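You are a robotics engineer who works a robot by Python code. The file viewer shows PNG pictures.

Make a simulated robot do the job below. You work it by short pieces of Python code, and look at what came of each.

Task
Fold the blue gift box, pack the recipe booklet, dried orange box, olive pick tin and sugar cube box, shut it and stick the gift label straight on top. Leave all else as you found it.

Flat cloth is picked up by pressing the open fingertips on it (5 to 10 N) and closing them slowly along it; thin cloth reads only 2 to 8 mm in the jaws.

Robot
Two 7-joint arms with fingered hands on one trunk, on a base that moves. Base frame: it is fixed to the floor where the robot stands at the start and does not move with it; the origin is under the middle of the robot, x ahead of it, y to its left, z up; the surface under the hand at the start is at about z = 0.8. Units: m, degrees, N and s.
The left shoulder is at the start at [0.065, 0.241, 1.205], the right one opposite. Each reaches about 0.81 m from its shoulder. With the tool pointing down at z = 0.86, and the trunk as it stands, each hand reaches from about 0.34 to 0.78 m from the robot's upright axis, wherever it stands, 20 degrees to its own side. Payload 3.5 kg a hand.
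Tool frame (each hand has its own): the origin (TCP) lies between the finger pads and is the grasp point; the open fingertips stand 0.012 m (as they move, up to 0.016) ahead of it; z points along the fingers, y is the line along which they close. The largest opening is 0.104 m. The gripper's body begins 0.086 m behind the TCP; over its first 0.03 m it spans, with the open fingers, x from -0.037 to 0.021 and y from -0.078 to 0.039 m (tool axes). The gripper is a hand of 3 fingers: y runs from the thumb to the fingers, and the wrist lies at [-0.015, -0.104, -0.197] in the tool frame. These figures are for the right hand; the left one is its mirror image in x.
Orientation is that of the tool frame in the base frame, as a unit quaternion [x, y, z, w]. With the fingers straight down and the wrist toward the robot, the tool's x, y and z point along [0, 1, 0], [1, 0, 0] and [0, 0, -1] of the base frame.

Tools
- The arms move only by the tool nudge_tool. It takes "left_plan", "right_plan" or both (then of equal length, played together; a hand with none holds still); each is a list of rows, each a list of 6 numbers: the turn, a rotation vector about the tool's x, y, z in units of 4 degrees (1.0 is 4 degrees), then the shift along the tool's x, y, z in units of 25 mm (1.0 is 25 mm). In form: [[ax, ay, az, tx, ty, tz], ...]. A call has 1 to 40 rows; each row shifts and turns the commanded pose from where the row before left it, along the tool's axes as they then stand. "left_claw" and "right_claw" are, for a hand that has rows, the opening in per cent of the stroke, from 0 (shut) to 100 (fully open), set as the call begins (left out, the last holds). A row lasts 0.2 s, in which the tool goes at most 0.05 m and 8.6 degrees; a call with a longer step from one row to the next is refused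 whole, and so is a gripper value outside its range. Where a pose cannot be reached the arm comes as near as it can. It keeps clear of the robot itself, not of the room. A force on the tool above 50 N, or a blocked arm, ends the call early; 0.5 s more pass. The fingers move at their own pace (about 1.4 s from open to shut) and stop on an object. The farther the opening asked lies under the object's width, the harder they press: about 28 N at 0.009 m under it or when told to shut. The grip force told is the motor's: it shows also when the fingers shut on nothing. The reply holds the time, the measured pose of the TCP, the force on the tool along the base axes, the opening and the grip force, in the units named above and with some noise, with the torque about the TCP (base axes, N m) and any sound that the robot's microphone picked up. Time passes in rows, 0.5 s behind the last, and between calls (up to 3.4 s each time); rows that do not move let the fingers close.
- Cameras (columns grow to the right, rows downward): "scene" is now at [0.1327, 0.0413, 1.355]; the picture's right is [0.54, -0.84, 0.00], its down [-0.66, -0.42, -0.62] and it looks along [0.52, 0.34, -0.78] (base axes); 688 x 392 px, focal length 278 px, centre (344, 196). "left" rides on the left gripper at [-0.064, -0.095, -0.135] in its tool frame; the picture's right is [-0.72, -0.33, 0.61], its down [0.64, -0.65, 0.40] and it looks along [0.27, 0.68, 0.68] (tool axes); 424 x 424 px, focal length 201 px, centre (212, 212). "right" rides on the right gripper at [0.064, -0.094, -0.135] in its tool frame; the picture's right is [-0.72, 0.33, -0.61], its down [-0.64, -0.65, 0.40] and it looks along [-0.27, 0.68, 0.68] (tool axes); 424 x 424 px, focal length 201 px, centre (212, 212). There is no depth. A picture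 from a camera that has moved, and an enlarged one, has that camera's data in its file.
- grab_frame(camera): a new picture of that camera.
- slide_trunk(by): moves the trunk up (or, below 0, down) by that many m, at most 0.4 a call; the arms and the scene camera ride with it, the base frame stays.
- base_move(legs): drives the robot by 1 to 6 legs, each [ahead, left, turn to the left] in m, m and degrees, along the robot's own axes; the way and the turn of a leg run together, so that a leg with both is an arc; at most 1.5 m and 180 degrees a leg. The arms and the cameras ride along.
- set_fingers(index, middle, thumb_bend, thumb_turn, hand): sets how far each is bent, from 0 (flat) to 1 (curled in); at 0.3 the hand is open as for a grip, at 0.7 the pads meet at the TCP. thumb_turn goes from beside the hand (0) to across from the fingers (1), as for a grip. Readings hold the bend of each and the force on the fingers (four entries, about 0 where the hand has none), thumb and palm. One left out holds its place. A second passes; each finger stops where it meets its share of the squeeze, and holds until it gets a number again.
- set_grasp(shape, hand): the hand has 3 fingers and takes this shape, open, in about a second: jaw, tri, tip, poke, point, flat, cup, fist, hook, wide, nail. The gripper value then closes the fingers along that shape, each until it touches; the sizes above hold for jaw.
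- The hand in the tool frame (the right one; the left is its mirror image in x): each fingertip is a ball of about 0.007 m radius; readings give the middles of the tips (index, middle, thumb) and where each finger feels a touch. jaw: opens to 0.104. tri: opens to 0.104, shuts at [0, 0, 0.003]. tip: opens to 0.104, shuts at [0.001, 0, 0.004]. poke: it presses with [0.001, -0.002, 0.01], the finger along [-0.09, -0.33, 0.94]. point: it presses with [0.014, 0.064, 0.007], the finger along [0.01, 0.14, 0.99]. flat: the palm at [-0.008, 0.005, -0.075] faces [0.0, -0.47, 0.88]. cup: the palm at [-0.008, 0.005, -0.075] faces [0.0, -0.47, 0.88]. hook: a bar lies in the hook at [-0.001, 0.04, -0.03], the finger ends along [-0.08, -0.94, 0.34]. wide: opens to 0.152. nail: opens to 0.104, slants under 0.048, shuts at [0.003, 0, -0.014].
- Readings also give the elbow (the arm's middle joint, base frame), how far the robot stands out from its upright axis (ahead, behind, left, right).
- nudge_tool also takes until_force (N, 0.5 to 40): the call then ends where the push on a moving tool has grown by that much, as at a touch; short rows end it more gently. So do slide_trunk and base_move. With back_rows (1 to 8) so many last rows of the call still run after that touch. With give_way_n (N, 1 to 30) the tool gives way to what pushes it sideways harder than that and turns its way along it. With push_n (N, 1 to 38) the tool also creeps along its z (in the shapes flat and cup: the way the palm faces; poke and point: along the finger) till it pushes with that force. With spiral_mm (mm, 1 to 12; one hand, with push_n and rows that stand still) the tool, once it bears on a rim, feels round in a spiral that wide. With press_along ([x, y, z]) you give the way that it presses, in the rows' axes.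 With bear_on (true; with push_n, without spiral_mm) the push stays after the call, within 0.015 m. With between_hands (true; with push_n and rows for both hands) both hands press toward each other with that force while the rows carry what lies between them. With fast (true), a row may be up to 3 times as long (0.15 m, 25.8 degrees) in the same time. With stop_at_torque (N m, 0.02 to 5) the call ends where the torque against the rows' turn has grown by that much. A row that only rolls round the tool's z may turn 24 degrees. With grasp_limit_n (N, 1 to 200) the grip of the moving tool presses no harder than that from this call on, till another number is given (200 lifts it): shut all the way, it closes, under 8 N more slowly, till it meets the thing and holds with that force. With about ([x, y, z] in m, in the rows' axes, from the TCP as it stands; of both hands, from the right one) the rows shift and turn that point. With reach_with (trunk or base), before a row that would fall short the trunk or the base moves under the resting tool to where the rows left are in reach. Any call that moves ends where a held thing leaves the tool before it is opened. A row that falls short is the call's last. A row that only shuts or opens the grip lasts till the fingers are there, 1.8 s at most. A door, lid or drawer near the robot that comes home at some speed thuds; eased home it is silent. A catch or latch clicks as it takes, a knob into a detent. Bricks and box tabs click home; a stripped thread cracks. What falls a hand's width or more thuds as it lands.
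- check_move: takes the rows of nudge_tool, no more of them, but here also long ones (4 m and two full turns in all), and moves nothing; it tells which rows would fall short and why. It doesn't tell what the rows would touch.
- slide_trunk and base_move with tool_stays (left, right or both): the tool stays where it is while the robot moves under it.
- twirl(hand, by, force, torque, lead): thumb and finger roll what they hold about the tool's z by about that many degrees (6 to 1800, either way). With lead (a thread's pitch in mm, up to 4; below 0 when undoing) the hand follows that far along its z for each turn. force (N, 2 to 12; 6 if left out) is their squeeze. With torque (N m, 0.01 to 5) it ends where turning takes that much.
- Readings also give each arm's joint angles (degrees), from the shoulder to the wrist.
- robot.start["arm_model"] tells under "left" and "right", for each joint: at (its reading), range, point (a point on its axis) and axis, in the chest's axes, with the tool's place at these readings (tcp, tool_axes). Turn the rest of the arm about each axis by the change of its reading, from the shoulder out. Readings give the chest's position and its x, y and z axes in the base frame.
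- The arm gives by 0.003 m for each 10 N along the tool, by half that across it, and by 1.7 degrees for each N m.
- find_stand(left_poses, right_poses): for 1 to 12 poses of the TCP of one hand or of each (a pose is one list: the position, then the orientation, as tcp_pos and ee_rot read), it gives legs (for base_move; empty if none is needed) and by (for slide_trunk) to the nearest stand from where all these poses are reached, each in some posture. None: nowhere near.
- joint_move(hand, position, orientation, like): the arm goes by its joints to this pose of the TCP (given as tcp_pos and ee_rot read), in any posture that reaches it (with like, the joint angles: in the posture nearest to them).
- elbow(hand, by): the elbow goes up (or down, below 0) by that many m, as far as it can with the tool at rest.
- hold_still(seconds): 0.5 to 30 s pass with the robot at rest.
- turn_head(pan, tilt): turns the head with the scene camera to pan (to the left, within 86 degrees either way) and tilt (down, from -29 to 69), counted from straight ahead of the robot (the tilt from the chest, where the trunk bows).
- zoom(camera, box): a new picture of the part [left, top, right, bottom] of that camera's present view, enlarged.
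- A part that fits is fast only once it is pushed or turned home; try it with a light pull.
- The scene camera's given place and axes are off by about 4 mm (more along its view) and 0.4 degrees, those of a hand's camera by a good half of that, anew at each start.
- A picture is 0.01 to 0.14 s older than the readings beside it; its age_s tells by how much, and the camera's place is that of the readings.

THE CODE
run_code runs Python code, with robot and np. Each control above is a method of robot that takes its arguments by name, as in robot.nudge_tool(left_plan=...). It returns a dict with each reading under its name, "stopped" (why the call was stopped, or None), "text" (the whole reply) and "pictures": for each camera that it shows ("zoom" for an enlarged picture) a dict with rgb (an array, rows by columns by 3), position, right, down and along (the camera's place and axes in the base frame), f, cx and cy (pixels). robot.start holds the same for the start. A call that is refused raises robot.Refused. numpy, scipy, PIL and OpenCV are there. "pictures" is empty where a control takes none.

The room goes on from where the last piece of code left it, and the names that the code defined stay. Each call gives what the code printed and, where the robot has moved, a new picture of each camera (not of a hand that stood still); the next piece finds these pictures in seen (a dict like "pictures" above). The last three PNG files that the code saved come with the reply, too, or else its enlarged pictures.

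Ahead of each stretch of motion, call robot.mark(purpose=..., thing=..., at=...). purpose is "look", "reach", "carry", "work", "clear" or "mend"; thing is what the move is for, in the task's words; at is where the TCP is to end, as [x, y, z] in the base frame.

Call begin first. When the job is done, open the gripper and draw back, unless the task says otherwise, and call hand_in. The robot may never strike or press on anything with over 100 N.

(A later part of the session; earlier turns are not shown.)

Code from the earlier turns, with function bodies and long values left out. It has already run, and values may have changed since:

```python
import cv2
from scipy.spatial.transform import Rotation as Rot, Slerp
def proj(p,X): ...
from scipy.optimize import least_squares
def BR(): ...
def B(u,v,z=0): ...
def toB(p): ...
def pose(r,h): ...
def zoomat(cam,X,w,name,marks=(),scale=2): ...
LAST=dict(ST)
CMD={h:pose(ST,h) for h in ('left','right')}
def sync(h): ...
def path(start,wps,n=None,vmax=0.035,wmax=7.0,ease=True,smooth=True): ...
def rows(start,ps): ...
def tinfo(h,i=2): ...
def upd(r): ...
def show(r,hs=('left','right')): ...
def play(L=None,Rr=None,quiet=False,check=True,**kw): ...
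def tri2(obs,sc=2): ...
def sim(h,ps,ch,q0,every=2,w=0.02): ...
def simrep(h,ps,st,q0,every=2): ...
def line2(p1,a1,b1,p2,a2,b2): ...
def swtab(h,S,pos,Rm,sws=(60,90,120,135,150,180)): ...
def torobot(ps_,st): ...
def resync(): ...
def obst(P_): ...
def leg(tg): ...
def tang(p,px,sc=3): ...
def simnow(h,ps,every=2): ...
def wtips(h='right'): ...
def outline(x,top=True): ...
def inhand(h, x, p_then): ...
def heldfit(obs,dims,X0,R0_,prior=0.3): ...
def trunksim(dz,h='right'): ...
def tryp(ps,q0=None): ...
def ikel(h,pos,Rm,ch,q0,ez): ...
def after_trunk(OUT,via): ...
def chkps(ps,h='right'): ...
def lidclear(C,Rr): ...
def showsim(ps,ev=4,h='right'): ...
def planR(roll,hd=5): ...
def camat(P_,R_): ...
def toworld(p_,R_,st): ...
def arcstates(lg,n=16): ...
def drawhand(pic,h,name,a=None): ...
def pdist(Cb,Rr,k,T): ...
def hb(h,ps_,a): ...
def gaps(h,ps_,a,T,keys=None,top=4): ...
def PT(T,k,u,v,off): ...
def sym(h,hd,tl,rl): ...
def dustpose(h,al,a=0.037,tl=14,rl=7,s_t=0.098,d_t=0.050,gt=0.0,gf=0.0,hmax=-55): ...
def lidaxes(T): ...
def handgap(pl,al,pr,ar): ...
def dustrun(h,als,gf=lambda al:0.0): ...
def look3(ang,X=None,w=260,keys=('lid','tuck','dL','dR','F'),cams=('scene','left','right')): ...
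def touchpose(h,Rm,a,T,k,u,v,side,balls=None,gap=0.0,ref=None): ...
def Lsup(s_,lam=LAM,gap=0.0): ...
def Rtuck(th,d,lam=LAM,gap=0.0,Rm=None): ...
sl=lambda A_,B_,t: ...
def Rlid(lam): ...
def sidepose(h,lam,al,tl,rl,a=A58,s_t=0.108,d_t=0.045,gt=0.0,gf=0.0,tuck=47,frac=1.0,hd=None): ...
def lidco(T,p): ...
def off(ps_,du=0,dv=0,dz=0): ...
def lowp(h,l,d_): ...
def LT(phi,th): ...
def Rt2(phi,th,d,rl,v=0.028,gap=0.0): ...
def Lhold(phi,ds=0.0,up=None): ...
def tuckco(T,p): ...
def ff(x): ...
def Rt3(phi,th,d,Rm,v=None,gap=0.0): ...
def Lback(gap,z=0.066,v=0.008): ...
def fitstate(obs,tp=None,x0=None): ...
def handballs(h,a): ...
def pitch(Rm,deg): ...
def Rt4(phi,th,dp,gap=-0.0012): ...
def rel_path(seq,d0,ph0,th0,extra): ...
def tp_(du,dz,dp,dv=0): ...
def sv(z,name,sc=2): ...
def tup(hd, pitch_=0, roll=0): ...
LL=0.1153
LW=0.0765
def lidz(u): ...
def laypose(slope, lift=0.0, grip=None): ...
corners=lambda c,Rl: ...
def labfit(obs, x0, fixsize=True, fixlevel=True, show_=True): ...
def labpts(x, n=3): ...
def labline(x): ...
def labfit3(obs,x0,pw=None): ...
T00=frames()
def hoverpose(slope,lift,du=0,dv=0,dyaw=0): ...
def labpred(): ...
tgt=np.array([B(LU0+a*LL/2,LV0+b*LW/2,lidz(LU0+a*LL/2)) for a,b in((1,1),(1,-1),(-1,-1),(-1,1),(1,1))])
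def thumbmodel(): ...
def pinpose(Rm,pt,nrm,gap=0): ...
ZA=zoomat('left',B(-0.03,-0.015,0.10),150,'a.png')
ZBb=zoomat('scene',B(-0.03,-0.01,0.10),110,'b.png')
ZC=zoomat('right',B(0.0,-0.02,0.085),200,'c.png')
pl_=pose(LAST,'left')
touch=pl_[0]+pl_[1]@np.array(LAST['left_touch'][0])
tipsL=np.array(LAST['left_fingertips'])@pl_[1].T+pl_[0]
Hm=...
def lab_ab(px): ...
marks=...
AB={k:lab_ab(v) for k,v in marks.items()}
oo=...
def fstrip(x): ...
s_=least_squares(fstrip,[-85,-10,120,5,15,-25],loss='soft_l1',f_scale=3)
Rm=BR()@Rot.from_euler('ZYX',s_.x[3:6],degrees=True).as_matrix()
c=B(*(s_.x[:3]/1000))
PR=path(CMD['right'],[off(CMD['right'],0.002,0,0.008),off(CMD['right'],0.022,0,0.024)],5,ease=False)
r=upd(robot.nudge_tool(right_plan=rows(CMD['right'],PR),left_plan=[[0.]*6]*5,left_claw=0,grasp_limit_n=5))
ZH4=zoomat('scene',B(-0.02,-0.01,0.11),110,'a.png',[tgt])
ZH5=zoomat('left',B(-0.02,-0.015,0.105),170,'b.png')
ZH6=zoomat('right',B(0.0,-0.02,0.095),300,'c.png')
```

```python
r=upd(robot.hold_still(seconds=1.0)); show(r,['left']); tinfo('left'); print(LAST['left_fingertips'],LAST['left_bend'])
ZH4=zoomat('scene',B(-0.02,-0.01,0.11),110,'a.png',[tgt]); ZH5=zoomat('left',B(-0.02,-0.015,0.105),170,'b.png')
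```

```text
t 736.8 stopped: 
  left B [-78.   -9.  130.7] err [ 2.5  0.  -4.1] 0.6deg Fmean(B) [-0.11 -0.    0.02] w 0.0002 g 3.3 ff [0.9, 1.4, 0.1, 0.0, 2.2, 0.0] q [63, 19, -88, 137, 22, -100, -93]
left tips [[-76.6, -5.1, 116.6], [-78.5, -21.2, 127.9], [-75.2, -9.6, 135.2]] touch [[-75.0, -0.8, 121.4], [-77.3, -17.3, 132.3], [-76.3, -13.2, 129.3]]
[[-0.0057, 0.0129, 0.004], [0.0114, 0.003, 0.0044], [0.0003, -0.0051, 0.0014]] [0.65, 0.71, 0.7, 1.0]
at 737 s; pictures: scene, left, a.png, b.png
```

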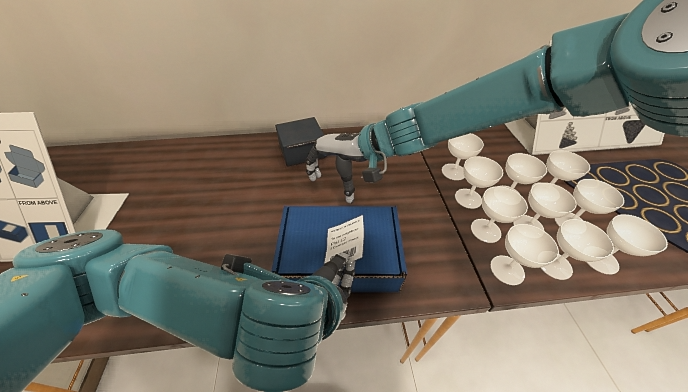

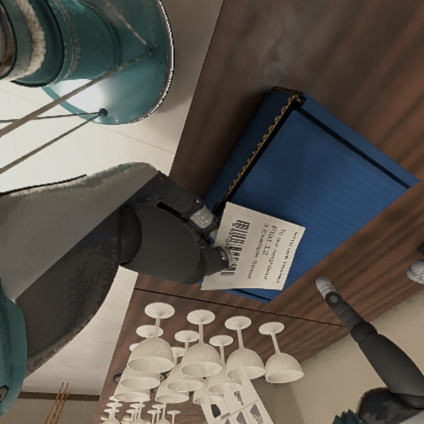

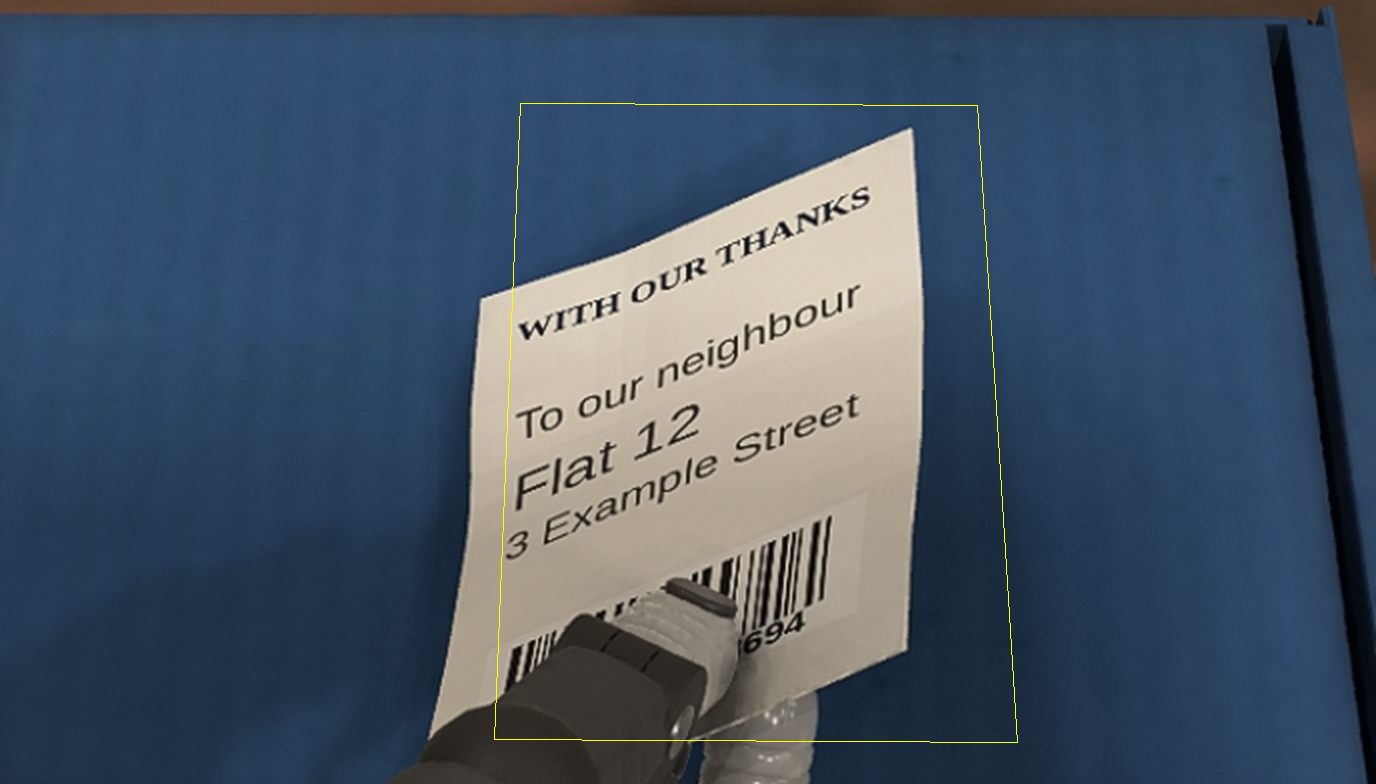

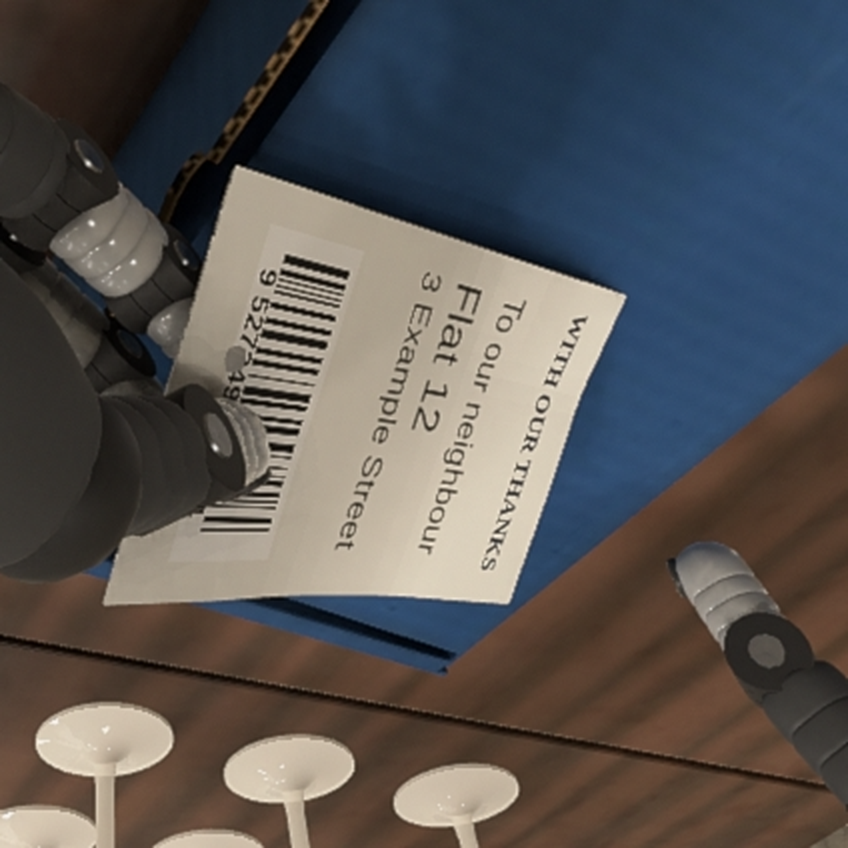

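```python
L0=CMD['left']
PL=path(L0,[off(L0,0.003,-0.001,0.016),off(L0,0.018,-0.006,0.025),(B(-0.040,-0.0212,0.155),L0[1])],9)
robot.mark(purpose='mend',thing='gift label (level it and bring it back over its place)',at=[float(x) for x in PL[-1][0]])
r=play(PL,None,left_claw=0,grasp_limit_n=10); tinfo('left'); print(LAST['left_fingertips'],LAST['left_bend'])
ZH4=zoomat('scene',B(0.01,-0.02,0.13),100,'a.png',[tgt]); ZH5=zoomat('left',B(0.01,-0.02,0.13),150,'b.png'); ZH6=zoomat('right',B(0.0,-0.02,0.11),424,'c.png')
```

```text
t 739.0 stopped: 
  left B [-40.1 -22.6 152.2] err [-0.1 -1.4 -2.8] 0.6deg F(B) [ 0.18  0.8  -1.  ] w 0.0 g 7.2 ff [1.8, 3.0, 0.0, 0.0, 5.2, 0.0] q [67, 18, -83, 130, 29, -97, -97]
left tips [[-37.3, -18.6, 139.1], [-40.6, -34.8, 149.4], [-37.3, -23.4, 156.3]] touch [[-36.8, -16.4, 144.7], [-39.3, -31.2, 153.2], [-38.7, -26.0, 150.9]]
[[-0.0061, 0.0115, 0.005], [0.0114, 0.003, 0.0044], [0.0004, -0.0047, 0.0016]] [0.67, 0.71, 0.7, 1.0]
at 739 s; pictures: scene, left, a.png, b.png, c.png
```

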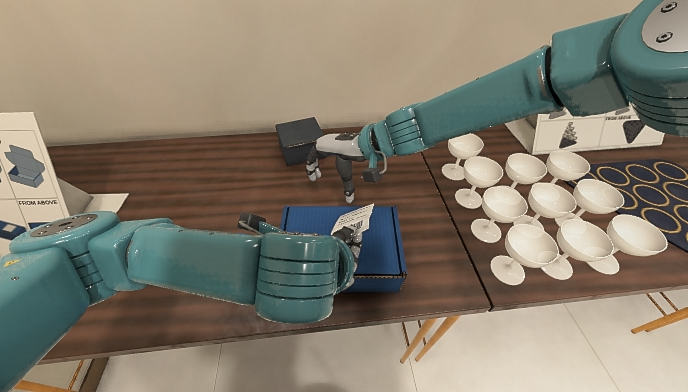

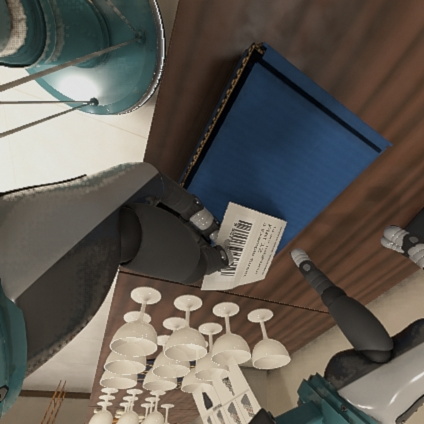

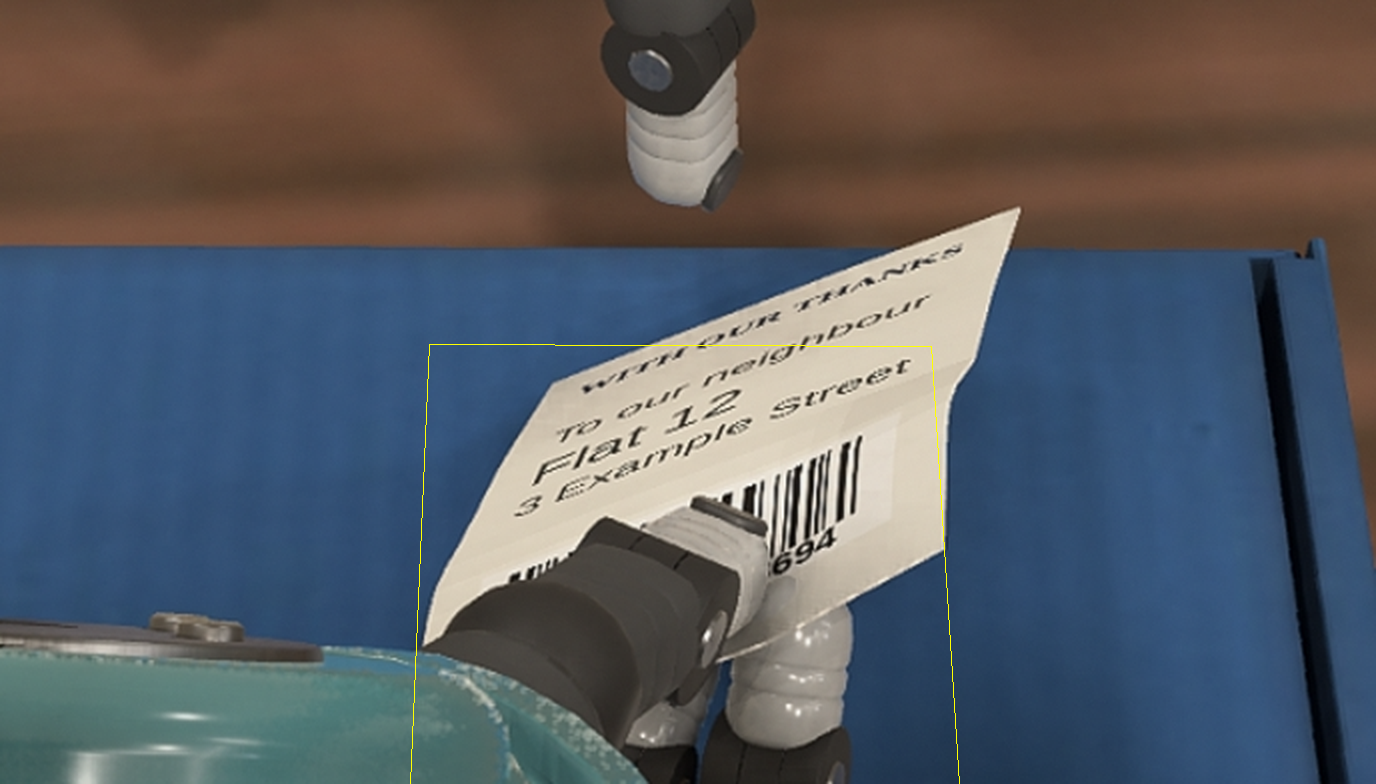

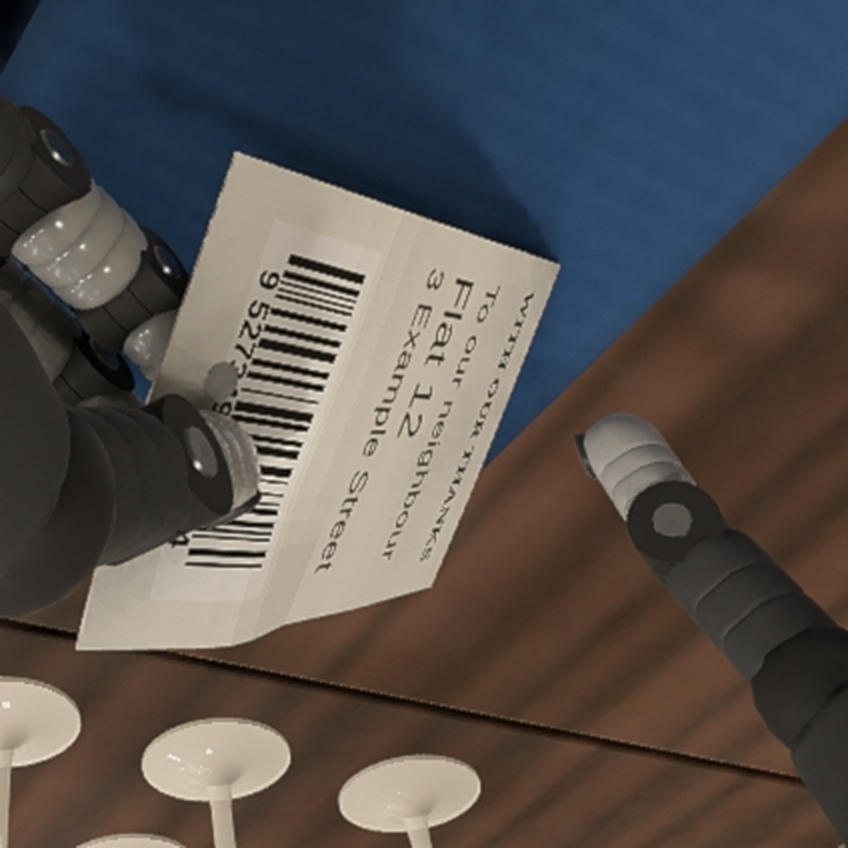

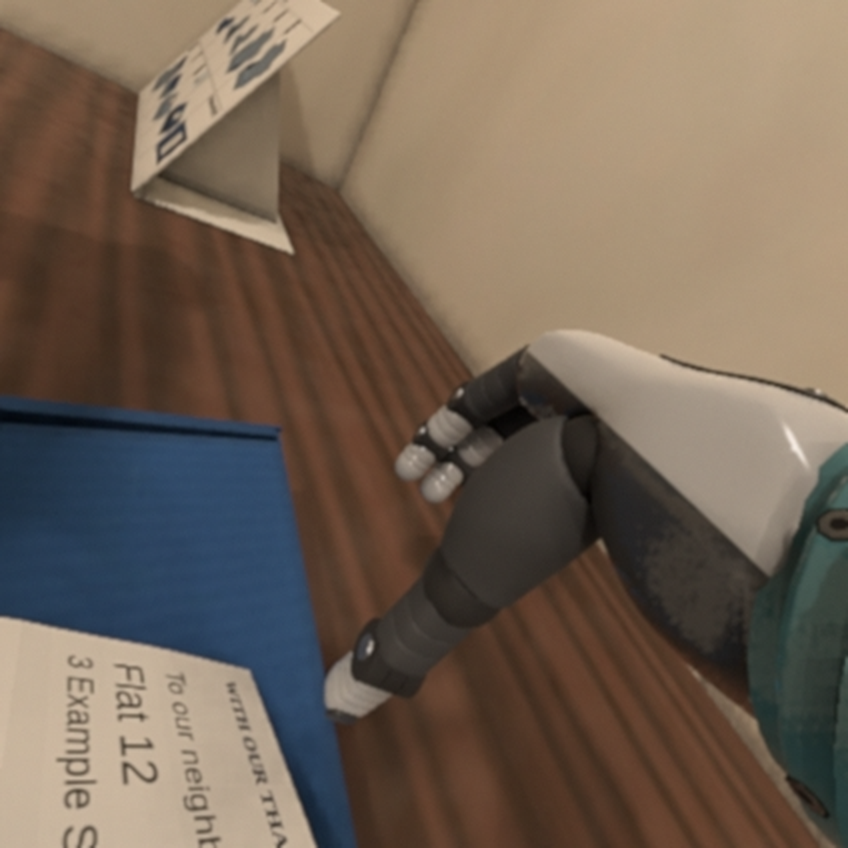

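```python
r=upd(robot.set_fingers(hand='left',index=0.715,middle=0.68)); show(r,['left']); tinfo('left'); print(LAST['left_fingertips'],LAST['left_bend'])
ZH4=zoomat('scene',B(0.01,-0.02,0.13),100,'a.png',[tgt]); ZH5=zoomat('left',B(0.01,-0.02,0.13),150,'b.png'); ZH6=zoomat('right',B(0.0,-0.02,0.11),424,'c.png')
```

```text
t 739.8 stopped: 
  left B [-40.5 -22.6 152.2] err [-0.5 -1.4 -2.8] 0.6deg Fmean(B) [-0.13 -0.13  0.11] w 0.0 g 4.2 ff [2.3, 1.9, 0.0, 0.1, 3.4, 0.0] q [67, 18, -83, 130, 29, -97, -97]
left tips [[-37.8, -17.5, 139.8], [-42.4, -33.5, 145.2], [-38.5, -23.6, 153.1]] touch [[-37.0, -17.2, 145.6], [-40.9, -31.5, 149.3], [-39.0, -24.4, 147.0]]
[[-0.007, 0.0109, 0.0043], [0.0101, 0.0074, 0.0039], [0.0005, -0.0015, 0.0019]] [0.68, 0.69, 0.7, 1.0]
at 740 s; pictures: scene, a.png, b.png, c.png
```

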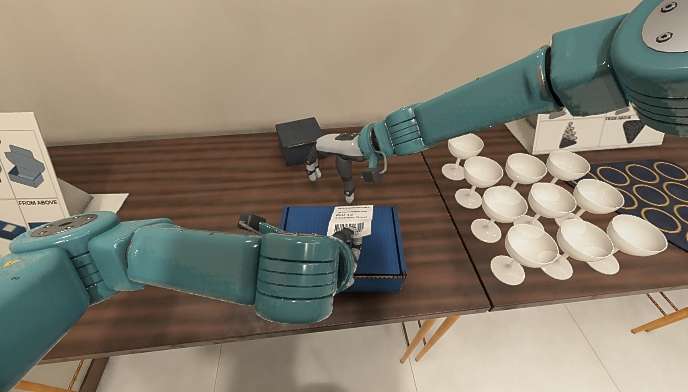

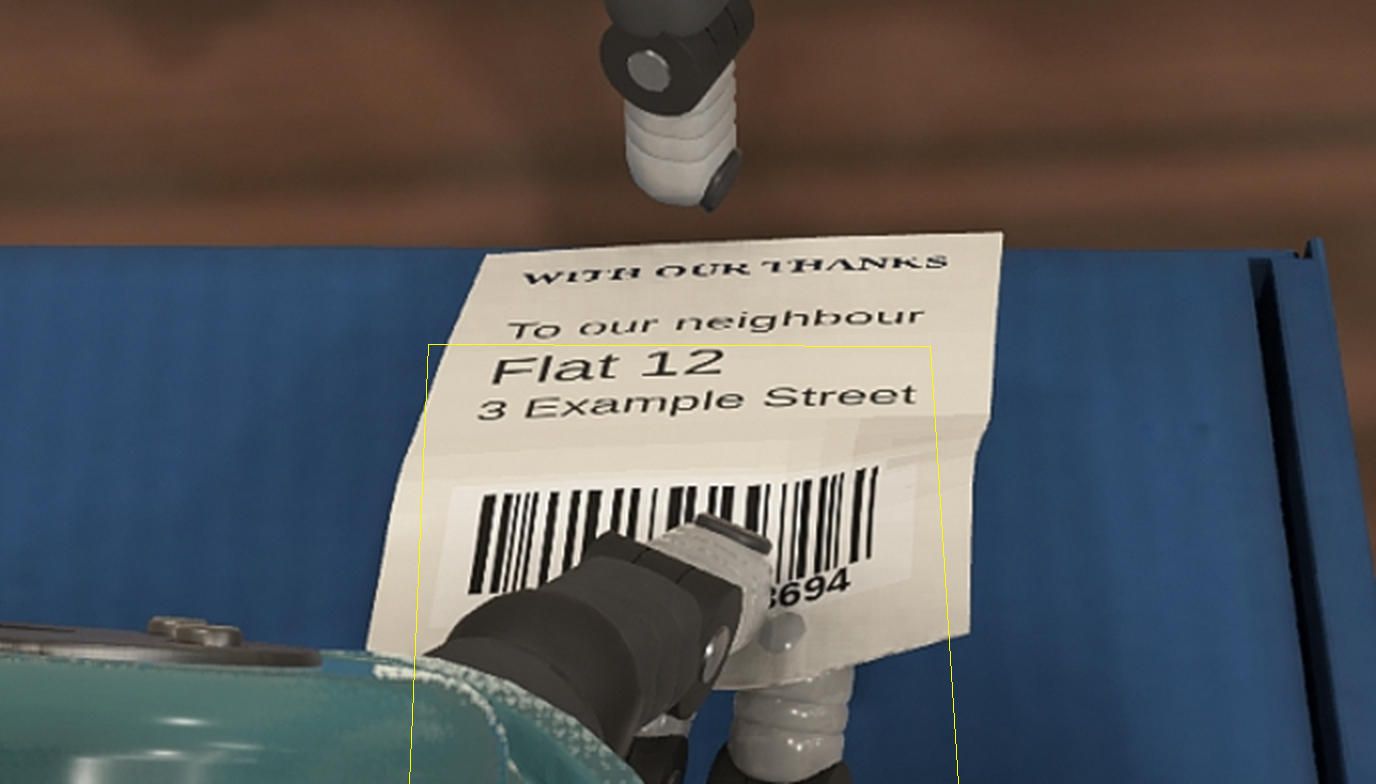

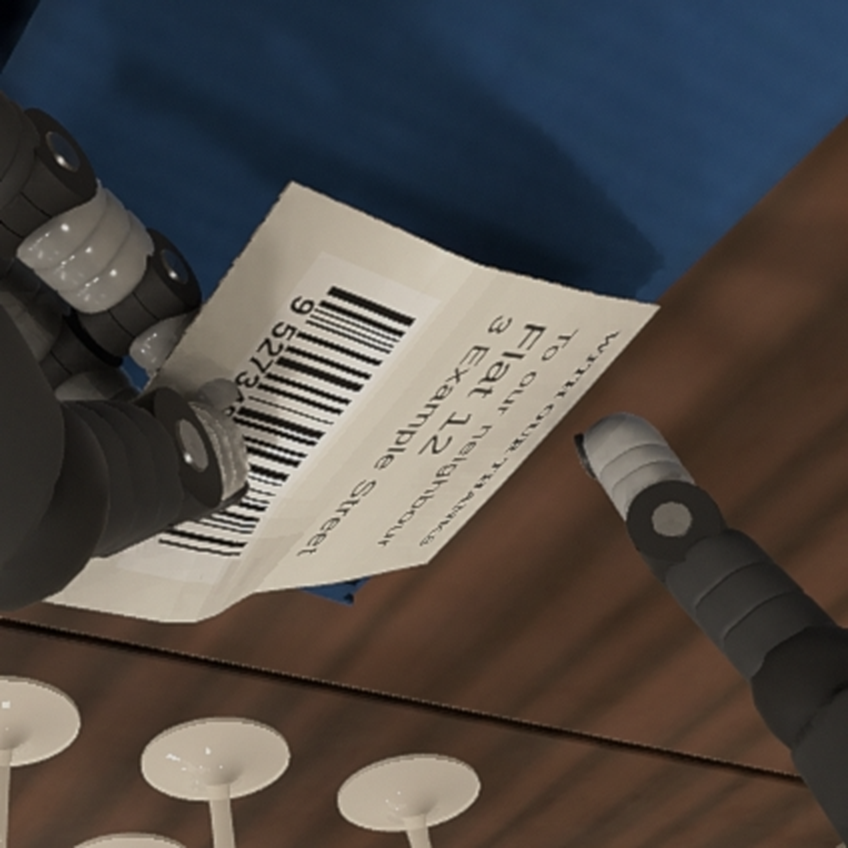

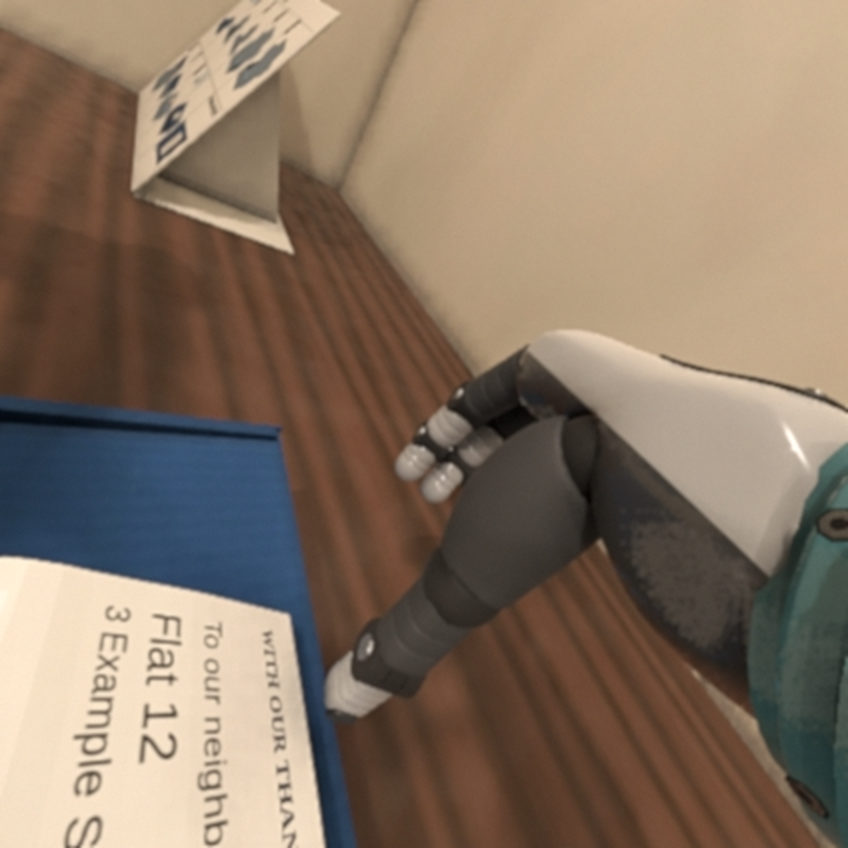

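```python
print(tgt)
Z1=zoomat('scene',B(0.0,-0.02,0.12),150,'a.png',[tgt])
Z2=zoomat('left',B(0.0,-0.02,0.13),424,'b.png',[tgt])
Z3=zoomat('right',B(0.0,-0.02,0.12),424,'c.png',[tgt])
tinfo('left');tinfo('right')
```

```text
[[ 0.51800883 -0.09621799  0.88140133]
 [ 0.51655712 -0.17270421  0.88140133]
 [ 0.40127788 -0.17051622  0.87777788]
 [ 0.40272959 -0.09402999  0.87777788]
 [ 0.51800883 -0.09621799  0.88140133]]
left tips [[-37.8, -17.5, 139.8], [-42.4, -33.5, 145.2], [-38.5, -23.6, 153.1]] touch [[-37.0, -17.2, 145.6], [-40.9, -31.5, 149.3], [-39.0, -24.4, 147.0]]
right tips [[115.7, 56.3, 127.8], [129.4, 46.1, 123.9], [72.4, -20.6, 109.4]] touch None
at 740 s; pictures: a.png, b.png, c.png
```

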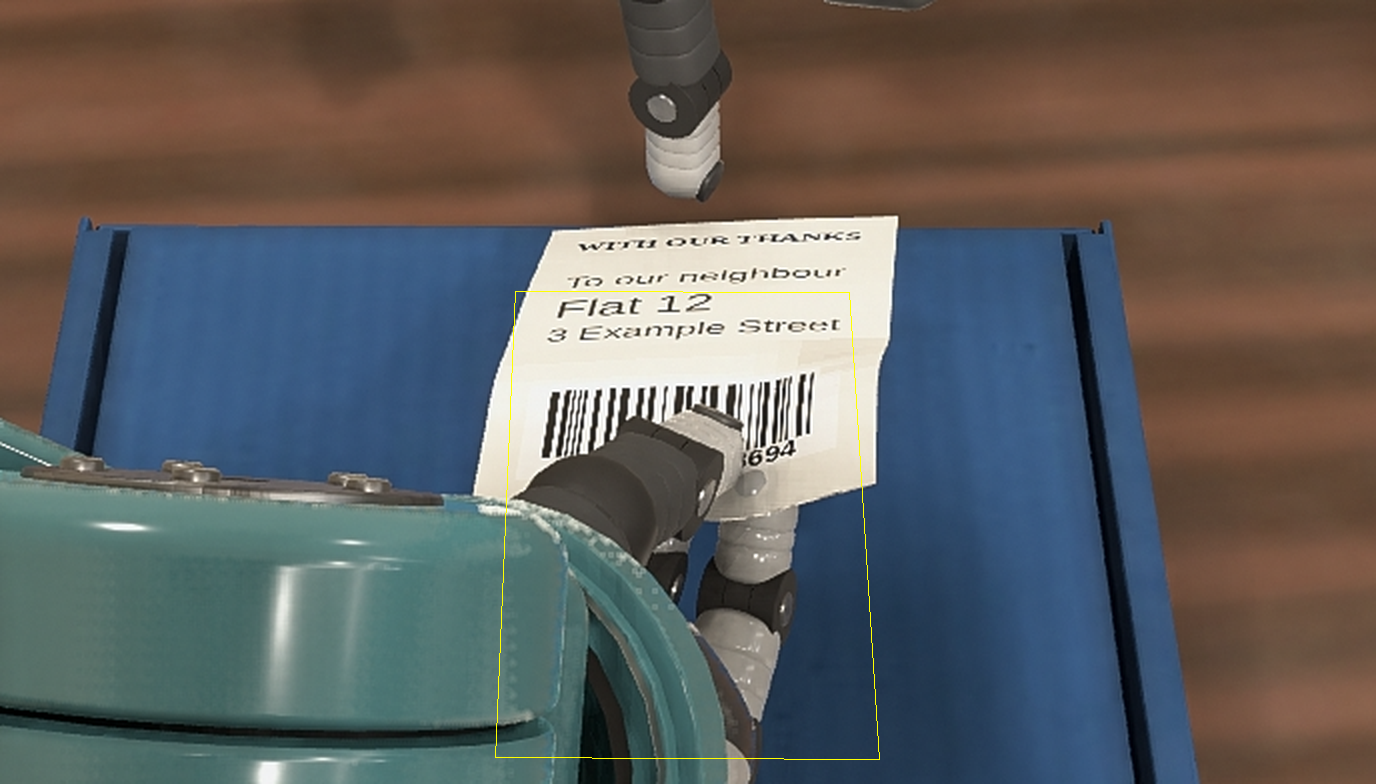

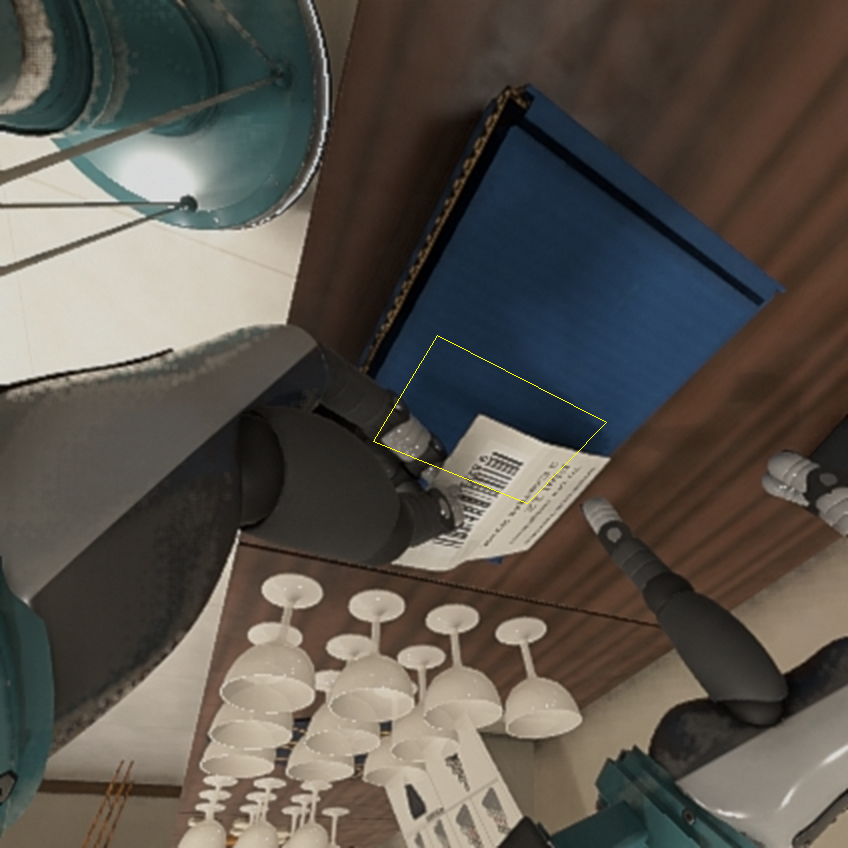

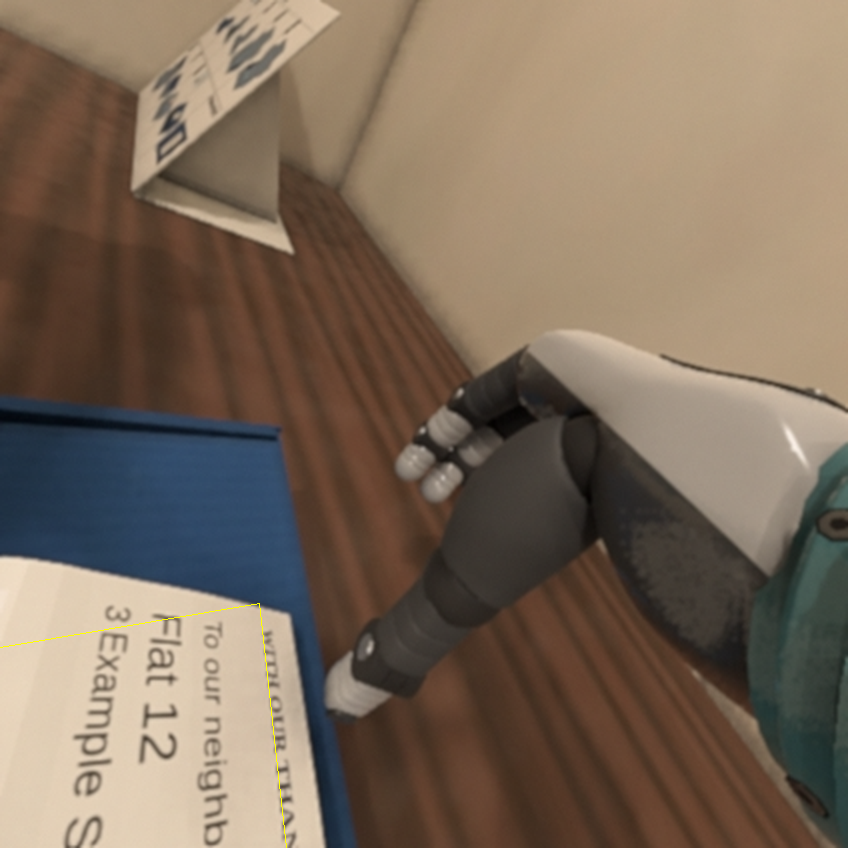

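```python
Z1=zoomat('scene',B(0.005,-0.025,0.13),100,'a.png',[])
Z2=zoomat('left',B(0.0,-0.025,0.132),140,'b.png',[])
Z3=zoomat('right',B(0.01,-0.01,0.12),220,'c.png',[])
```

```text
at 740 s; pictures: a.png, b.png, c.png
```

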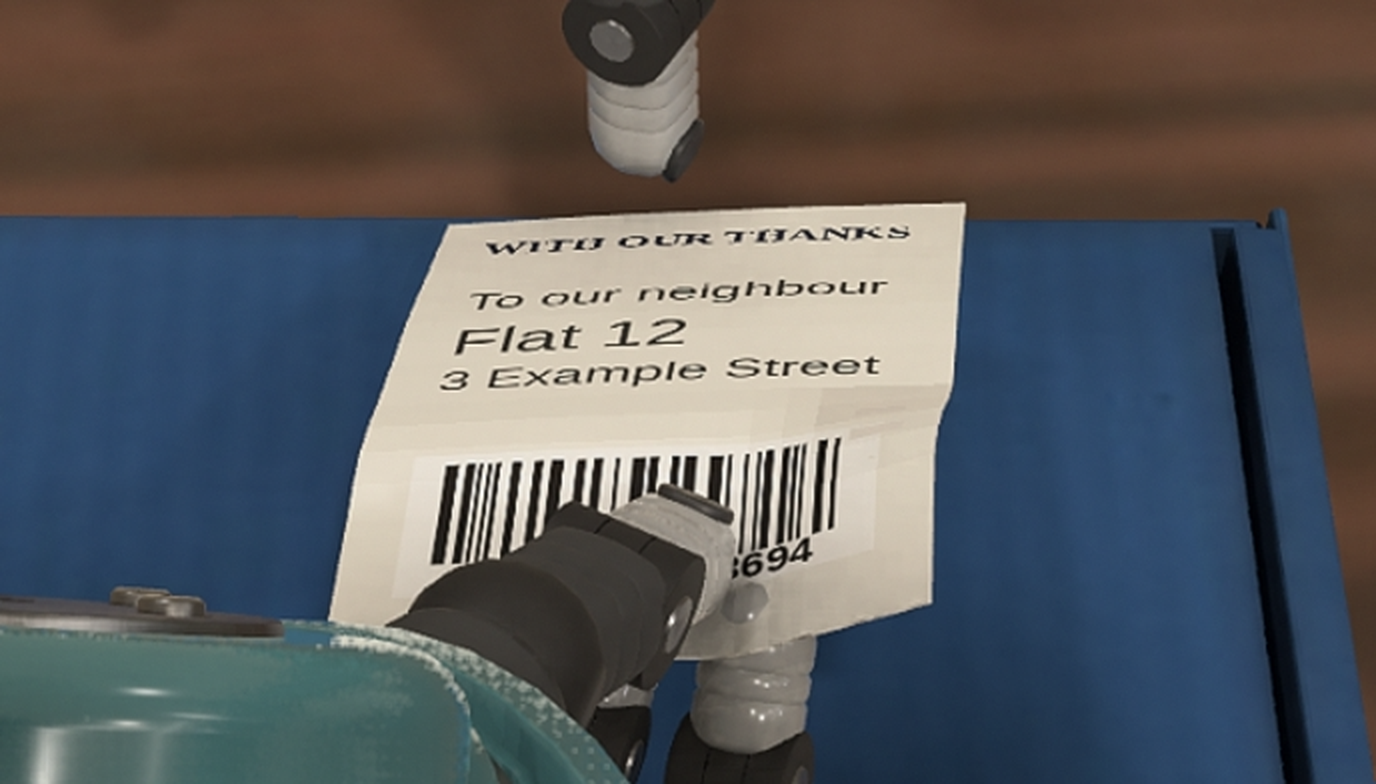

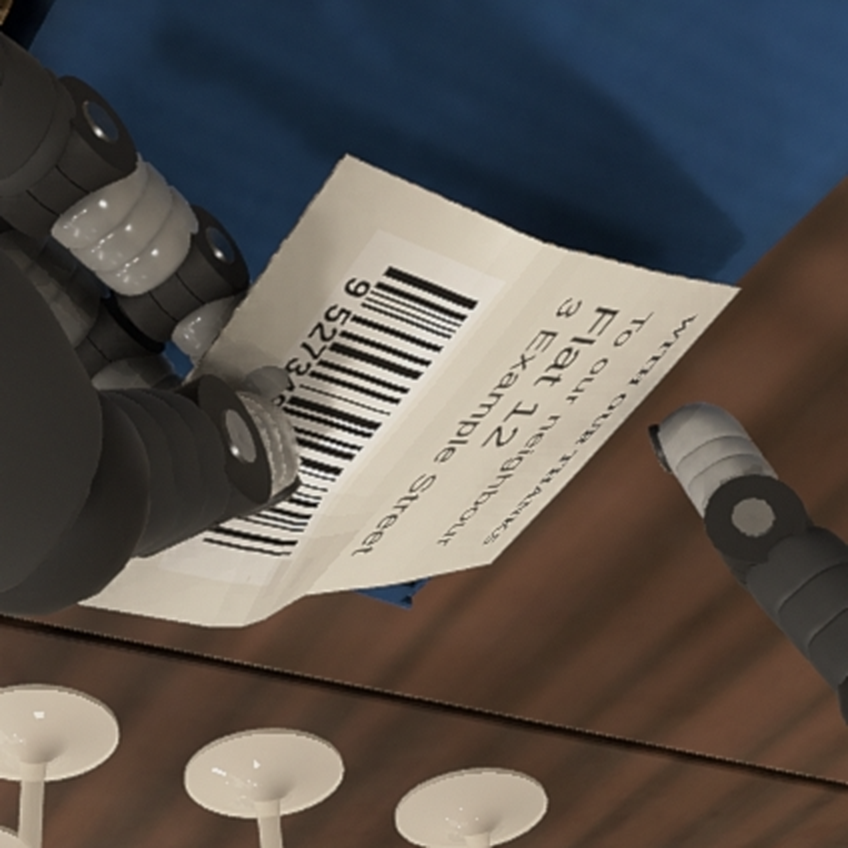

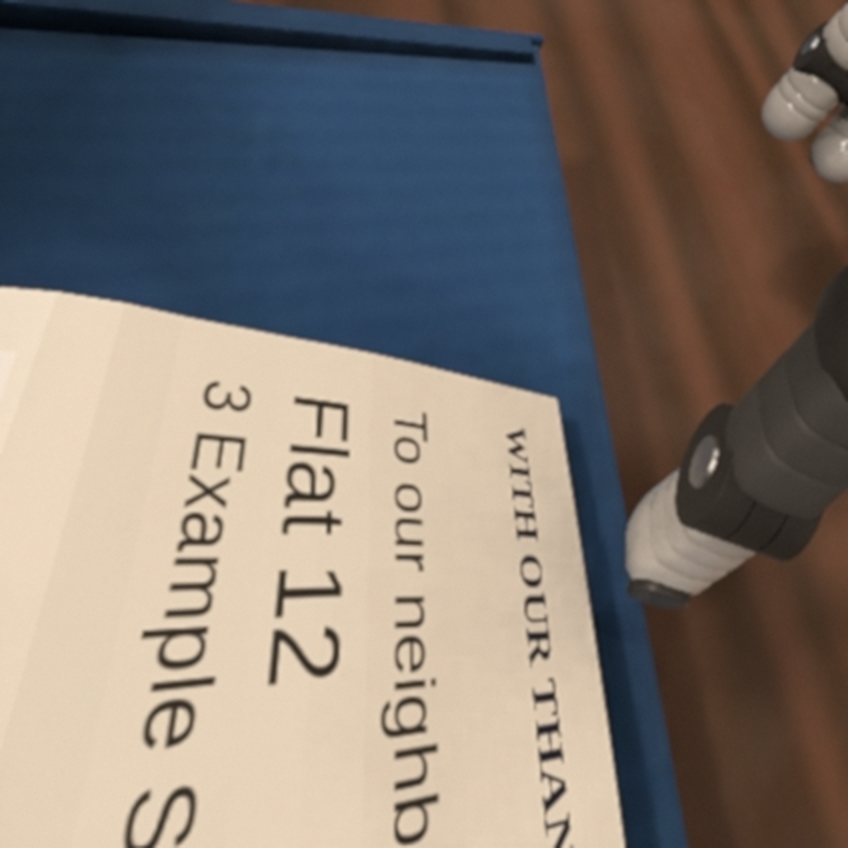

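```python
S_={'FL':(448,225),'FR':(966,203),'NR':(931,603),'barTL':(446,466),'barTR':(841,438),'barBL':(431,563),'barBR':(836,529),'3':(454,380),'t':(872,365),'F':(468,342),'T':(484,298),'r':(880,286),'W':(497,248),'S':(902,232)}
L_={'FL':(741,289),'FR':(491,564),'NL':(347,154),'barTL':(477,303),'barBL':(390,267),'barTR':(290,556),'barBR':(203,540),'3':(568,307),'t':(365,553),'F':(603,318),'T':(643,319),'r':(446,542),'W':(687,322),'S':(490,541)}
R_={'FL':(557,398),'3':(227,396),'F':(320,415),'T':(410,423),'W':(516,438)}
X3={}
for k in S_:
    if k in L_:
        X,e=tri2([(Z1,S_[k]),(Z2,L_[k])]); X3[k]=toB(X); s=f'{k:6s} {np.round(toB(X)*1000,1)} {e}'
        if k in R_:
            X,e=tri2([(Z1,S_[k]),(Z3,R_[k])]); s+=f'  S+R {np.round(toB(X)*1000,1)} {e}'
            X,e=tri2([(Z2,L_[k]),(Z3,R_[k])]); s+=f'  L+R {np.round(toB(X)*1000,1)} {e}'
        print(s)
for a,b in(('FL','FR'),('W','S'),('T','r'),('3','t'),('barTL','barTR'),('barBL','barBR')):
    d=X3[a]-X3[b]; d0=AB[a]-AB[b]
    print(a,b,'len %.1f (%.1f)'%(np.linalg.norm(d)*1000,np.linalg.norm(d0)*1000),np.round(d/np.linalg.norm(d),3),'yaw %.1f roll %.1f'%(np.degrees(np.arctan2(-d[0],d[1])),np.degrees(np.arcsin(d[2]/np.linalg.norm(d)))))
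for a,b,c,d_ in (('FL','FR','T','r'),('T','r','3','t'),('3','t','barTL','barTR'),('barTL','barTR','barBL','barBR')):
    d=(X3[a]+X3[b]-X3[c]-X3[d_])/2; print(a,c,np.round(d*1000,1),'yaw %.1f pitch %.1f'%(np.degrees(np.arctan2(d[1],d[0])),np.degrees(np.arctan2(-d[2],d[0]))))
```

```text
FL     [ 53.7   9.  105.9] [[-0.1, 0.0], [-0.2, -0.2]]  S+R [62.7  8.8 93.8] [[4.8, 4.7], [2.7, -5.2]]  L+R [60.   6.1 99.6] [[-1.2, -0.3], [0.8, -1.0]]
FR     [ 50.9 -66.2 114.9] [[-0.3, -1.1], [-0.8, -0.6]]
barTL  [-16.3   6.6 142.6] [[-0.1, -0.6], [-0.6, -0.6]]
barTR  [-17.6 -43.3 150.9] [[-0.2, -2.0], [-1.4, -1.2]]
barBL  [-32.8   8.  144.9] [[0.1, -1.3], [-1.0, -1.1]]
barBR  [-34.1 -41.8 154.4] [[-0.0, -1.4], [-0.9, -1.0]]
3      [  4.6   6.3 132.8] [[0.1, 1.0], [0.6, 0.3]]  S+R [  9.2   5.5 125.6] [[8.0, 5.7], [6.7, -10.9]]  L+R [  8.6   3.5 127.8] [[-1.0, -0.1], [1.2, -1.0]]
t      [  2.3 -48.8 140. ] [[-0.3, -2.3], [-1.6, -1.3]]
F      [ 14.4   4.8 128.8] [[-0.2, -0.6], [-0.6, -0.5]]  S+R [ 20.3   3.8 119.5] [[9.2, 6.6], [6.6, -11.9]]  L+R [ 19.4   1.3 122.9] [[-2.7, -0.2], [2.9, -2.8]]
T      [ 28.5   3.  120.4] [[-0.0, 0.2], [0.0, -0.1]]  S+R [ 32.5   2.2 114.2] [[7.1, 5.4], [4.5, -8.8]]  L+R [ 31.8   0.6 116.4] [[-3.3, -0.4], [3.0, -3.2]]
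r      [ 24.9 -51.7 128.3] [[-0.3, -1.6], [-1.2, -0.9]]
W      [ 44.2   1.5 112.1] [[0.1, 0.6], [0.3, 0.0]]  S+R [ 51.7   0.8 101.8] [[6.7, 5.4], [3.5, -7.7]]  L+R [ 49.7  -1.5 106.3] [[-1.5, -0.3], [1.2, -1.4]]
S      [ 41.6 -56.2 119.4] [[-0.1, -0.5], [-0.4, -0.4]]
FL FR len 75.8 (76.5) [ 0.037  0.992 -0.118] yaw -2.1 roll -6.8
W S len 58.3 (58.4) [ 0.046  0.991 -0.127] yaw -2.6 roll -7.3
T r len 55.3 (55.9) [ 0.065  0.988 -0.143] yaw -3.8 roll -8.2
3 t len 55.6 (56.9) [ 0.04   0.991 -0.129] yaw -2.3 roll -7.4
barTL barTR len 50.6 (51.8) [ 0.025  0.986 -0.164] yaw -1.5 roll -9.4
barBL barBR len 50.7 (51.7) [ 0.027  0.982 -0.188] yaw -1.5 roll -10.8
FL T [ 25.6  -4.3 -13.9] yaw -9.5 pitch 28.5
T 3 [ 23.2  -3.1 -12. ] yaw -7.6 pitch 27.4
3 barTL [ 20.4  -2.9 -10.3] yaw -8.1 pitch 26.8
barTL barBL [16.5 -1.4 -3. ] yaw -5.0 pitch 10.2
at 740 s; pictures: none, as the robot has not moved
```

```python
am=robot.start['arm_model']['left']
print([ (j['range']) for j in am['joints']] if 'joints' in am else am.keys())
Pm,Rmm=pose(LAST,'left')
print(np.round(toB(Pm)*1000,1), np.round(toB(CMD['left'][0])*1000,1))
Rc=BR()@Rot.from_euler('zx',[0,7.2],degrees=True).as_matrix()@BR().T
Rc=BR()@Rot.from_euler('z',3.0,degrees=True).as_matrix()@Rot.from_euler('x',7.2,degrees=True).as_matrix()@BR().T
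Rlev=Rc@CMD['left'][1]
for dp in (0,8,15,22,30):
    Rp=pitch(Rlev,-dp)
    for z in (0.125,0.115,0.105,0.098):
        ps=(B(-0.04,-0.02,z),Rp)
        c=robot.check_move(left_plan=rows(CMD['left'],path(CMD['left'],[ps])))
        print(dp,z,np.round(Rp[:,2],2),gaps('left',ps,0.69,T00,top=2),'OK' if 'every row is in reach' in c['text'] else c['text'][:230].replace('\n',' '))
```

```text
dict_keys(['at', 'range', 'point', 'axis', 'slides', 'tcp', 'tool_axes'])
[-40.5 -22.6 152.2] [-40.  -21.2 155. ]
0 0.125 [ 0.91 -0.26 -0.33] [(np.float64(45.6), 'F', 'i4', 'out'), (np.float64(50.7), 'lid', 'i4', 'out')] OK
0 0.115 [ 0.91 -0.26 -0.33] [(np.float64(37.6), 'F', 'i4', 'out'), (np.float64(43.4), 'tuck', 'i4', 'out')] OK
0 0.105 [ 0.91 -0.26 -0.33] [(np.float64(30.5), 'F', 'i4', 'out'), (np.float64(36.8), 'tuck', 'i4', 'out')] OK
0 0.098 [ 0.91 -0.26 -0.33] [(np.float64(26.4), 'F', 'i4', 'out'), (np.float64(33.1), 'tuck', 'i4', 'out')] OK
8 0.125 [ 0.85 -0.25 -0.45] [(np.float64(54.3), 'F', 'i4', 'out'), (np.float64(58.7), 'lid', 'i4', 'out')] OK
8 0.115 [ 0.85 -0.25 -0.45] [(np.float64(45.7), 'F', 'i4', 'out'), (np.float64(50.7), 'lid', 'i4', 'out')] OK
8 0.105 [ 0.85 -0.25 -0.45] [(np.float64(37.6), 'F', 'i4', 'out'), (np.float64(43.3), 'lid', 'i4', 'out')] OK
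8 0.098 [ 0.85 -0.25 -0.45] [(np.float64(32.4), 'F', 'i4', 'out'), (np.float64(38.5), 'tuck', 'i4', 'out')] OK
15 0.125 [ 0.79 -0.25 -0.56] [(np.float64(61.8), 'F', 'i4', 'out'), (np.float64(65.6), 'lid', 'i4', 'out')] OK
15 0.115 [ 0.79 -0.25 -0.56] [(np.float64(52.8), 'F', 'i4', 'out'), (np.float64(57.0), 'lid', 'i4', 'out')] OK
15 0.105 [ 0.79 -0.25 -0.56] [(np.float64(44.0), 'F', 'i4', 'out'), (np.float64(48.8), 'lid', 'i4', 'out')] OK
15 0.098 [ 0.79 -0.25 -0.56] [(np.float64(38.1), 'F', 'i4', 'out'), (np.float64(43.5), 'lid', 'i4', 'out')] OK
22 0.125 [ 0.72 -0.25 -0.65] [(np.float64(69.1), 'F', 'i4', 'out'), (np.float64(72.2), 'lid', 'i4', 'out')] OK
22 0.115 [ 0.72 -0.25 -0.65] [(np.float64(59.7), 'F', 'i4', 'out'), (np.float64(63.2), 'lid', 'i4', 'out')] OK
22 0.105 [ 0.72 -0.25 -0.65] [(np.float64(50.4), 'F', 'i4', 'out'), (np.float64(54.4), 'lid', 'i4', 'out')] OK
22 0.098 [ 0.72 -0.25 -0.65] [(np.float64(44.1), 'F', 'i4', 'out'), (np.float64(48.5), 'lid', 'i4', 'out')] OK
30 0.125 [ 0.62 -0.25 -0.74] [(np.float64(77.1), 'F', 'i4', 'out'), (np.float64(79.5), 'lid', 'i4', 'out')] OK
30 0.115 [ 0.62 -0.25 -0.74] [(np.float64(67.4), 'F', 'i4', 'out'), (np.float64(70.1), 'lid', 'i4', 'out')] OK
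30 0.105 [ 0.62 -0.25 -0.74] [(np.float64(57.8), 'F', 'i4', 'out'), (np.float64(60.8), 'lid', 'i4', 'out')] OK
30 0.098 [ 0.62 -0.25 -0.74] [(np.float64(51.1), 'F', 'i4', 'out'), (np.float64(54.4), 'lid', 'i4', 'out')] OK
at 740 s; pictures: scene
```

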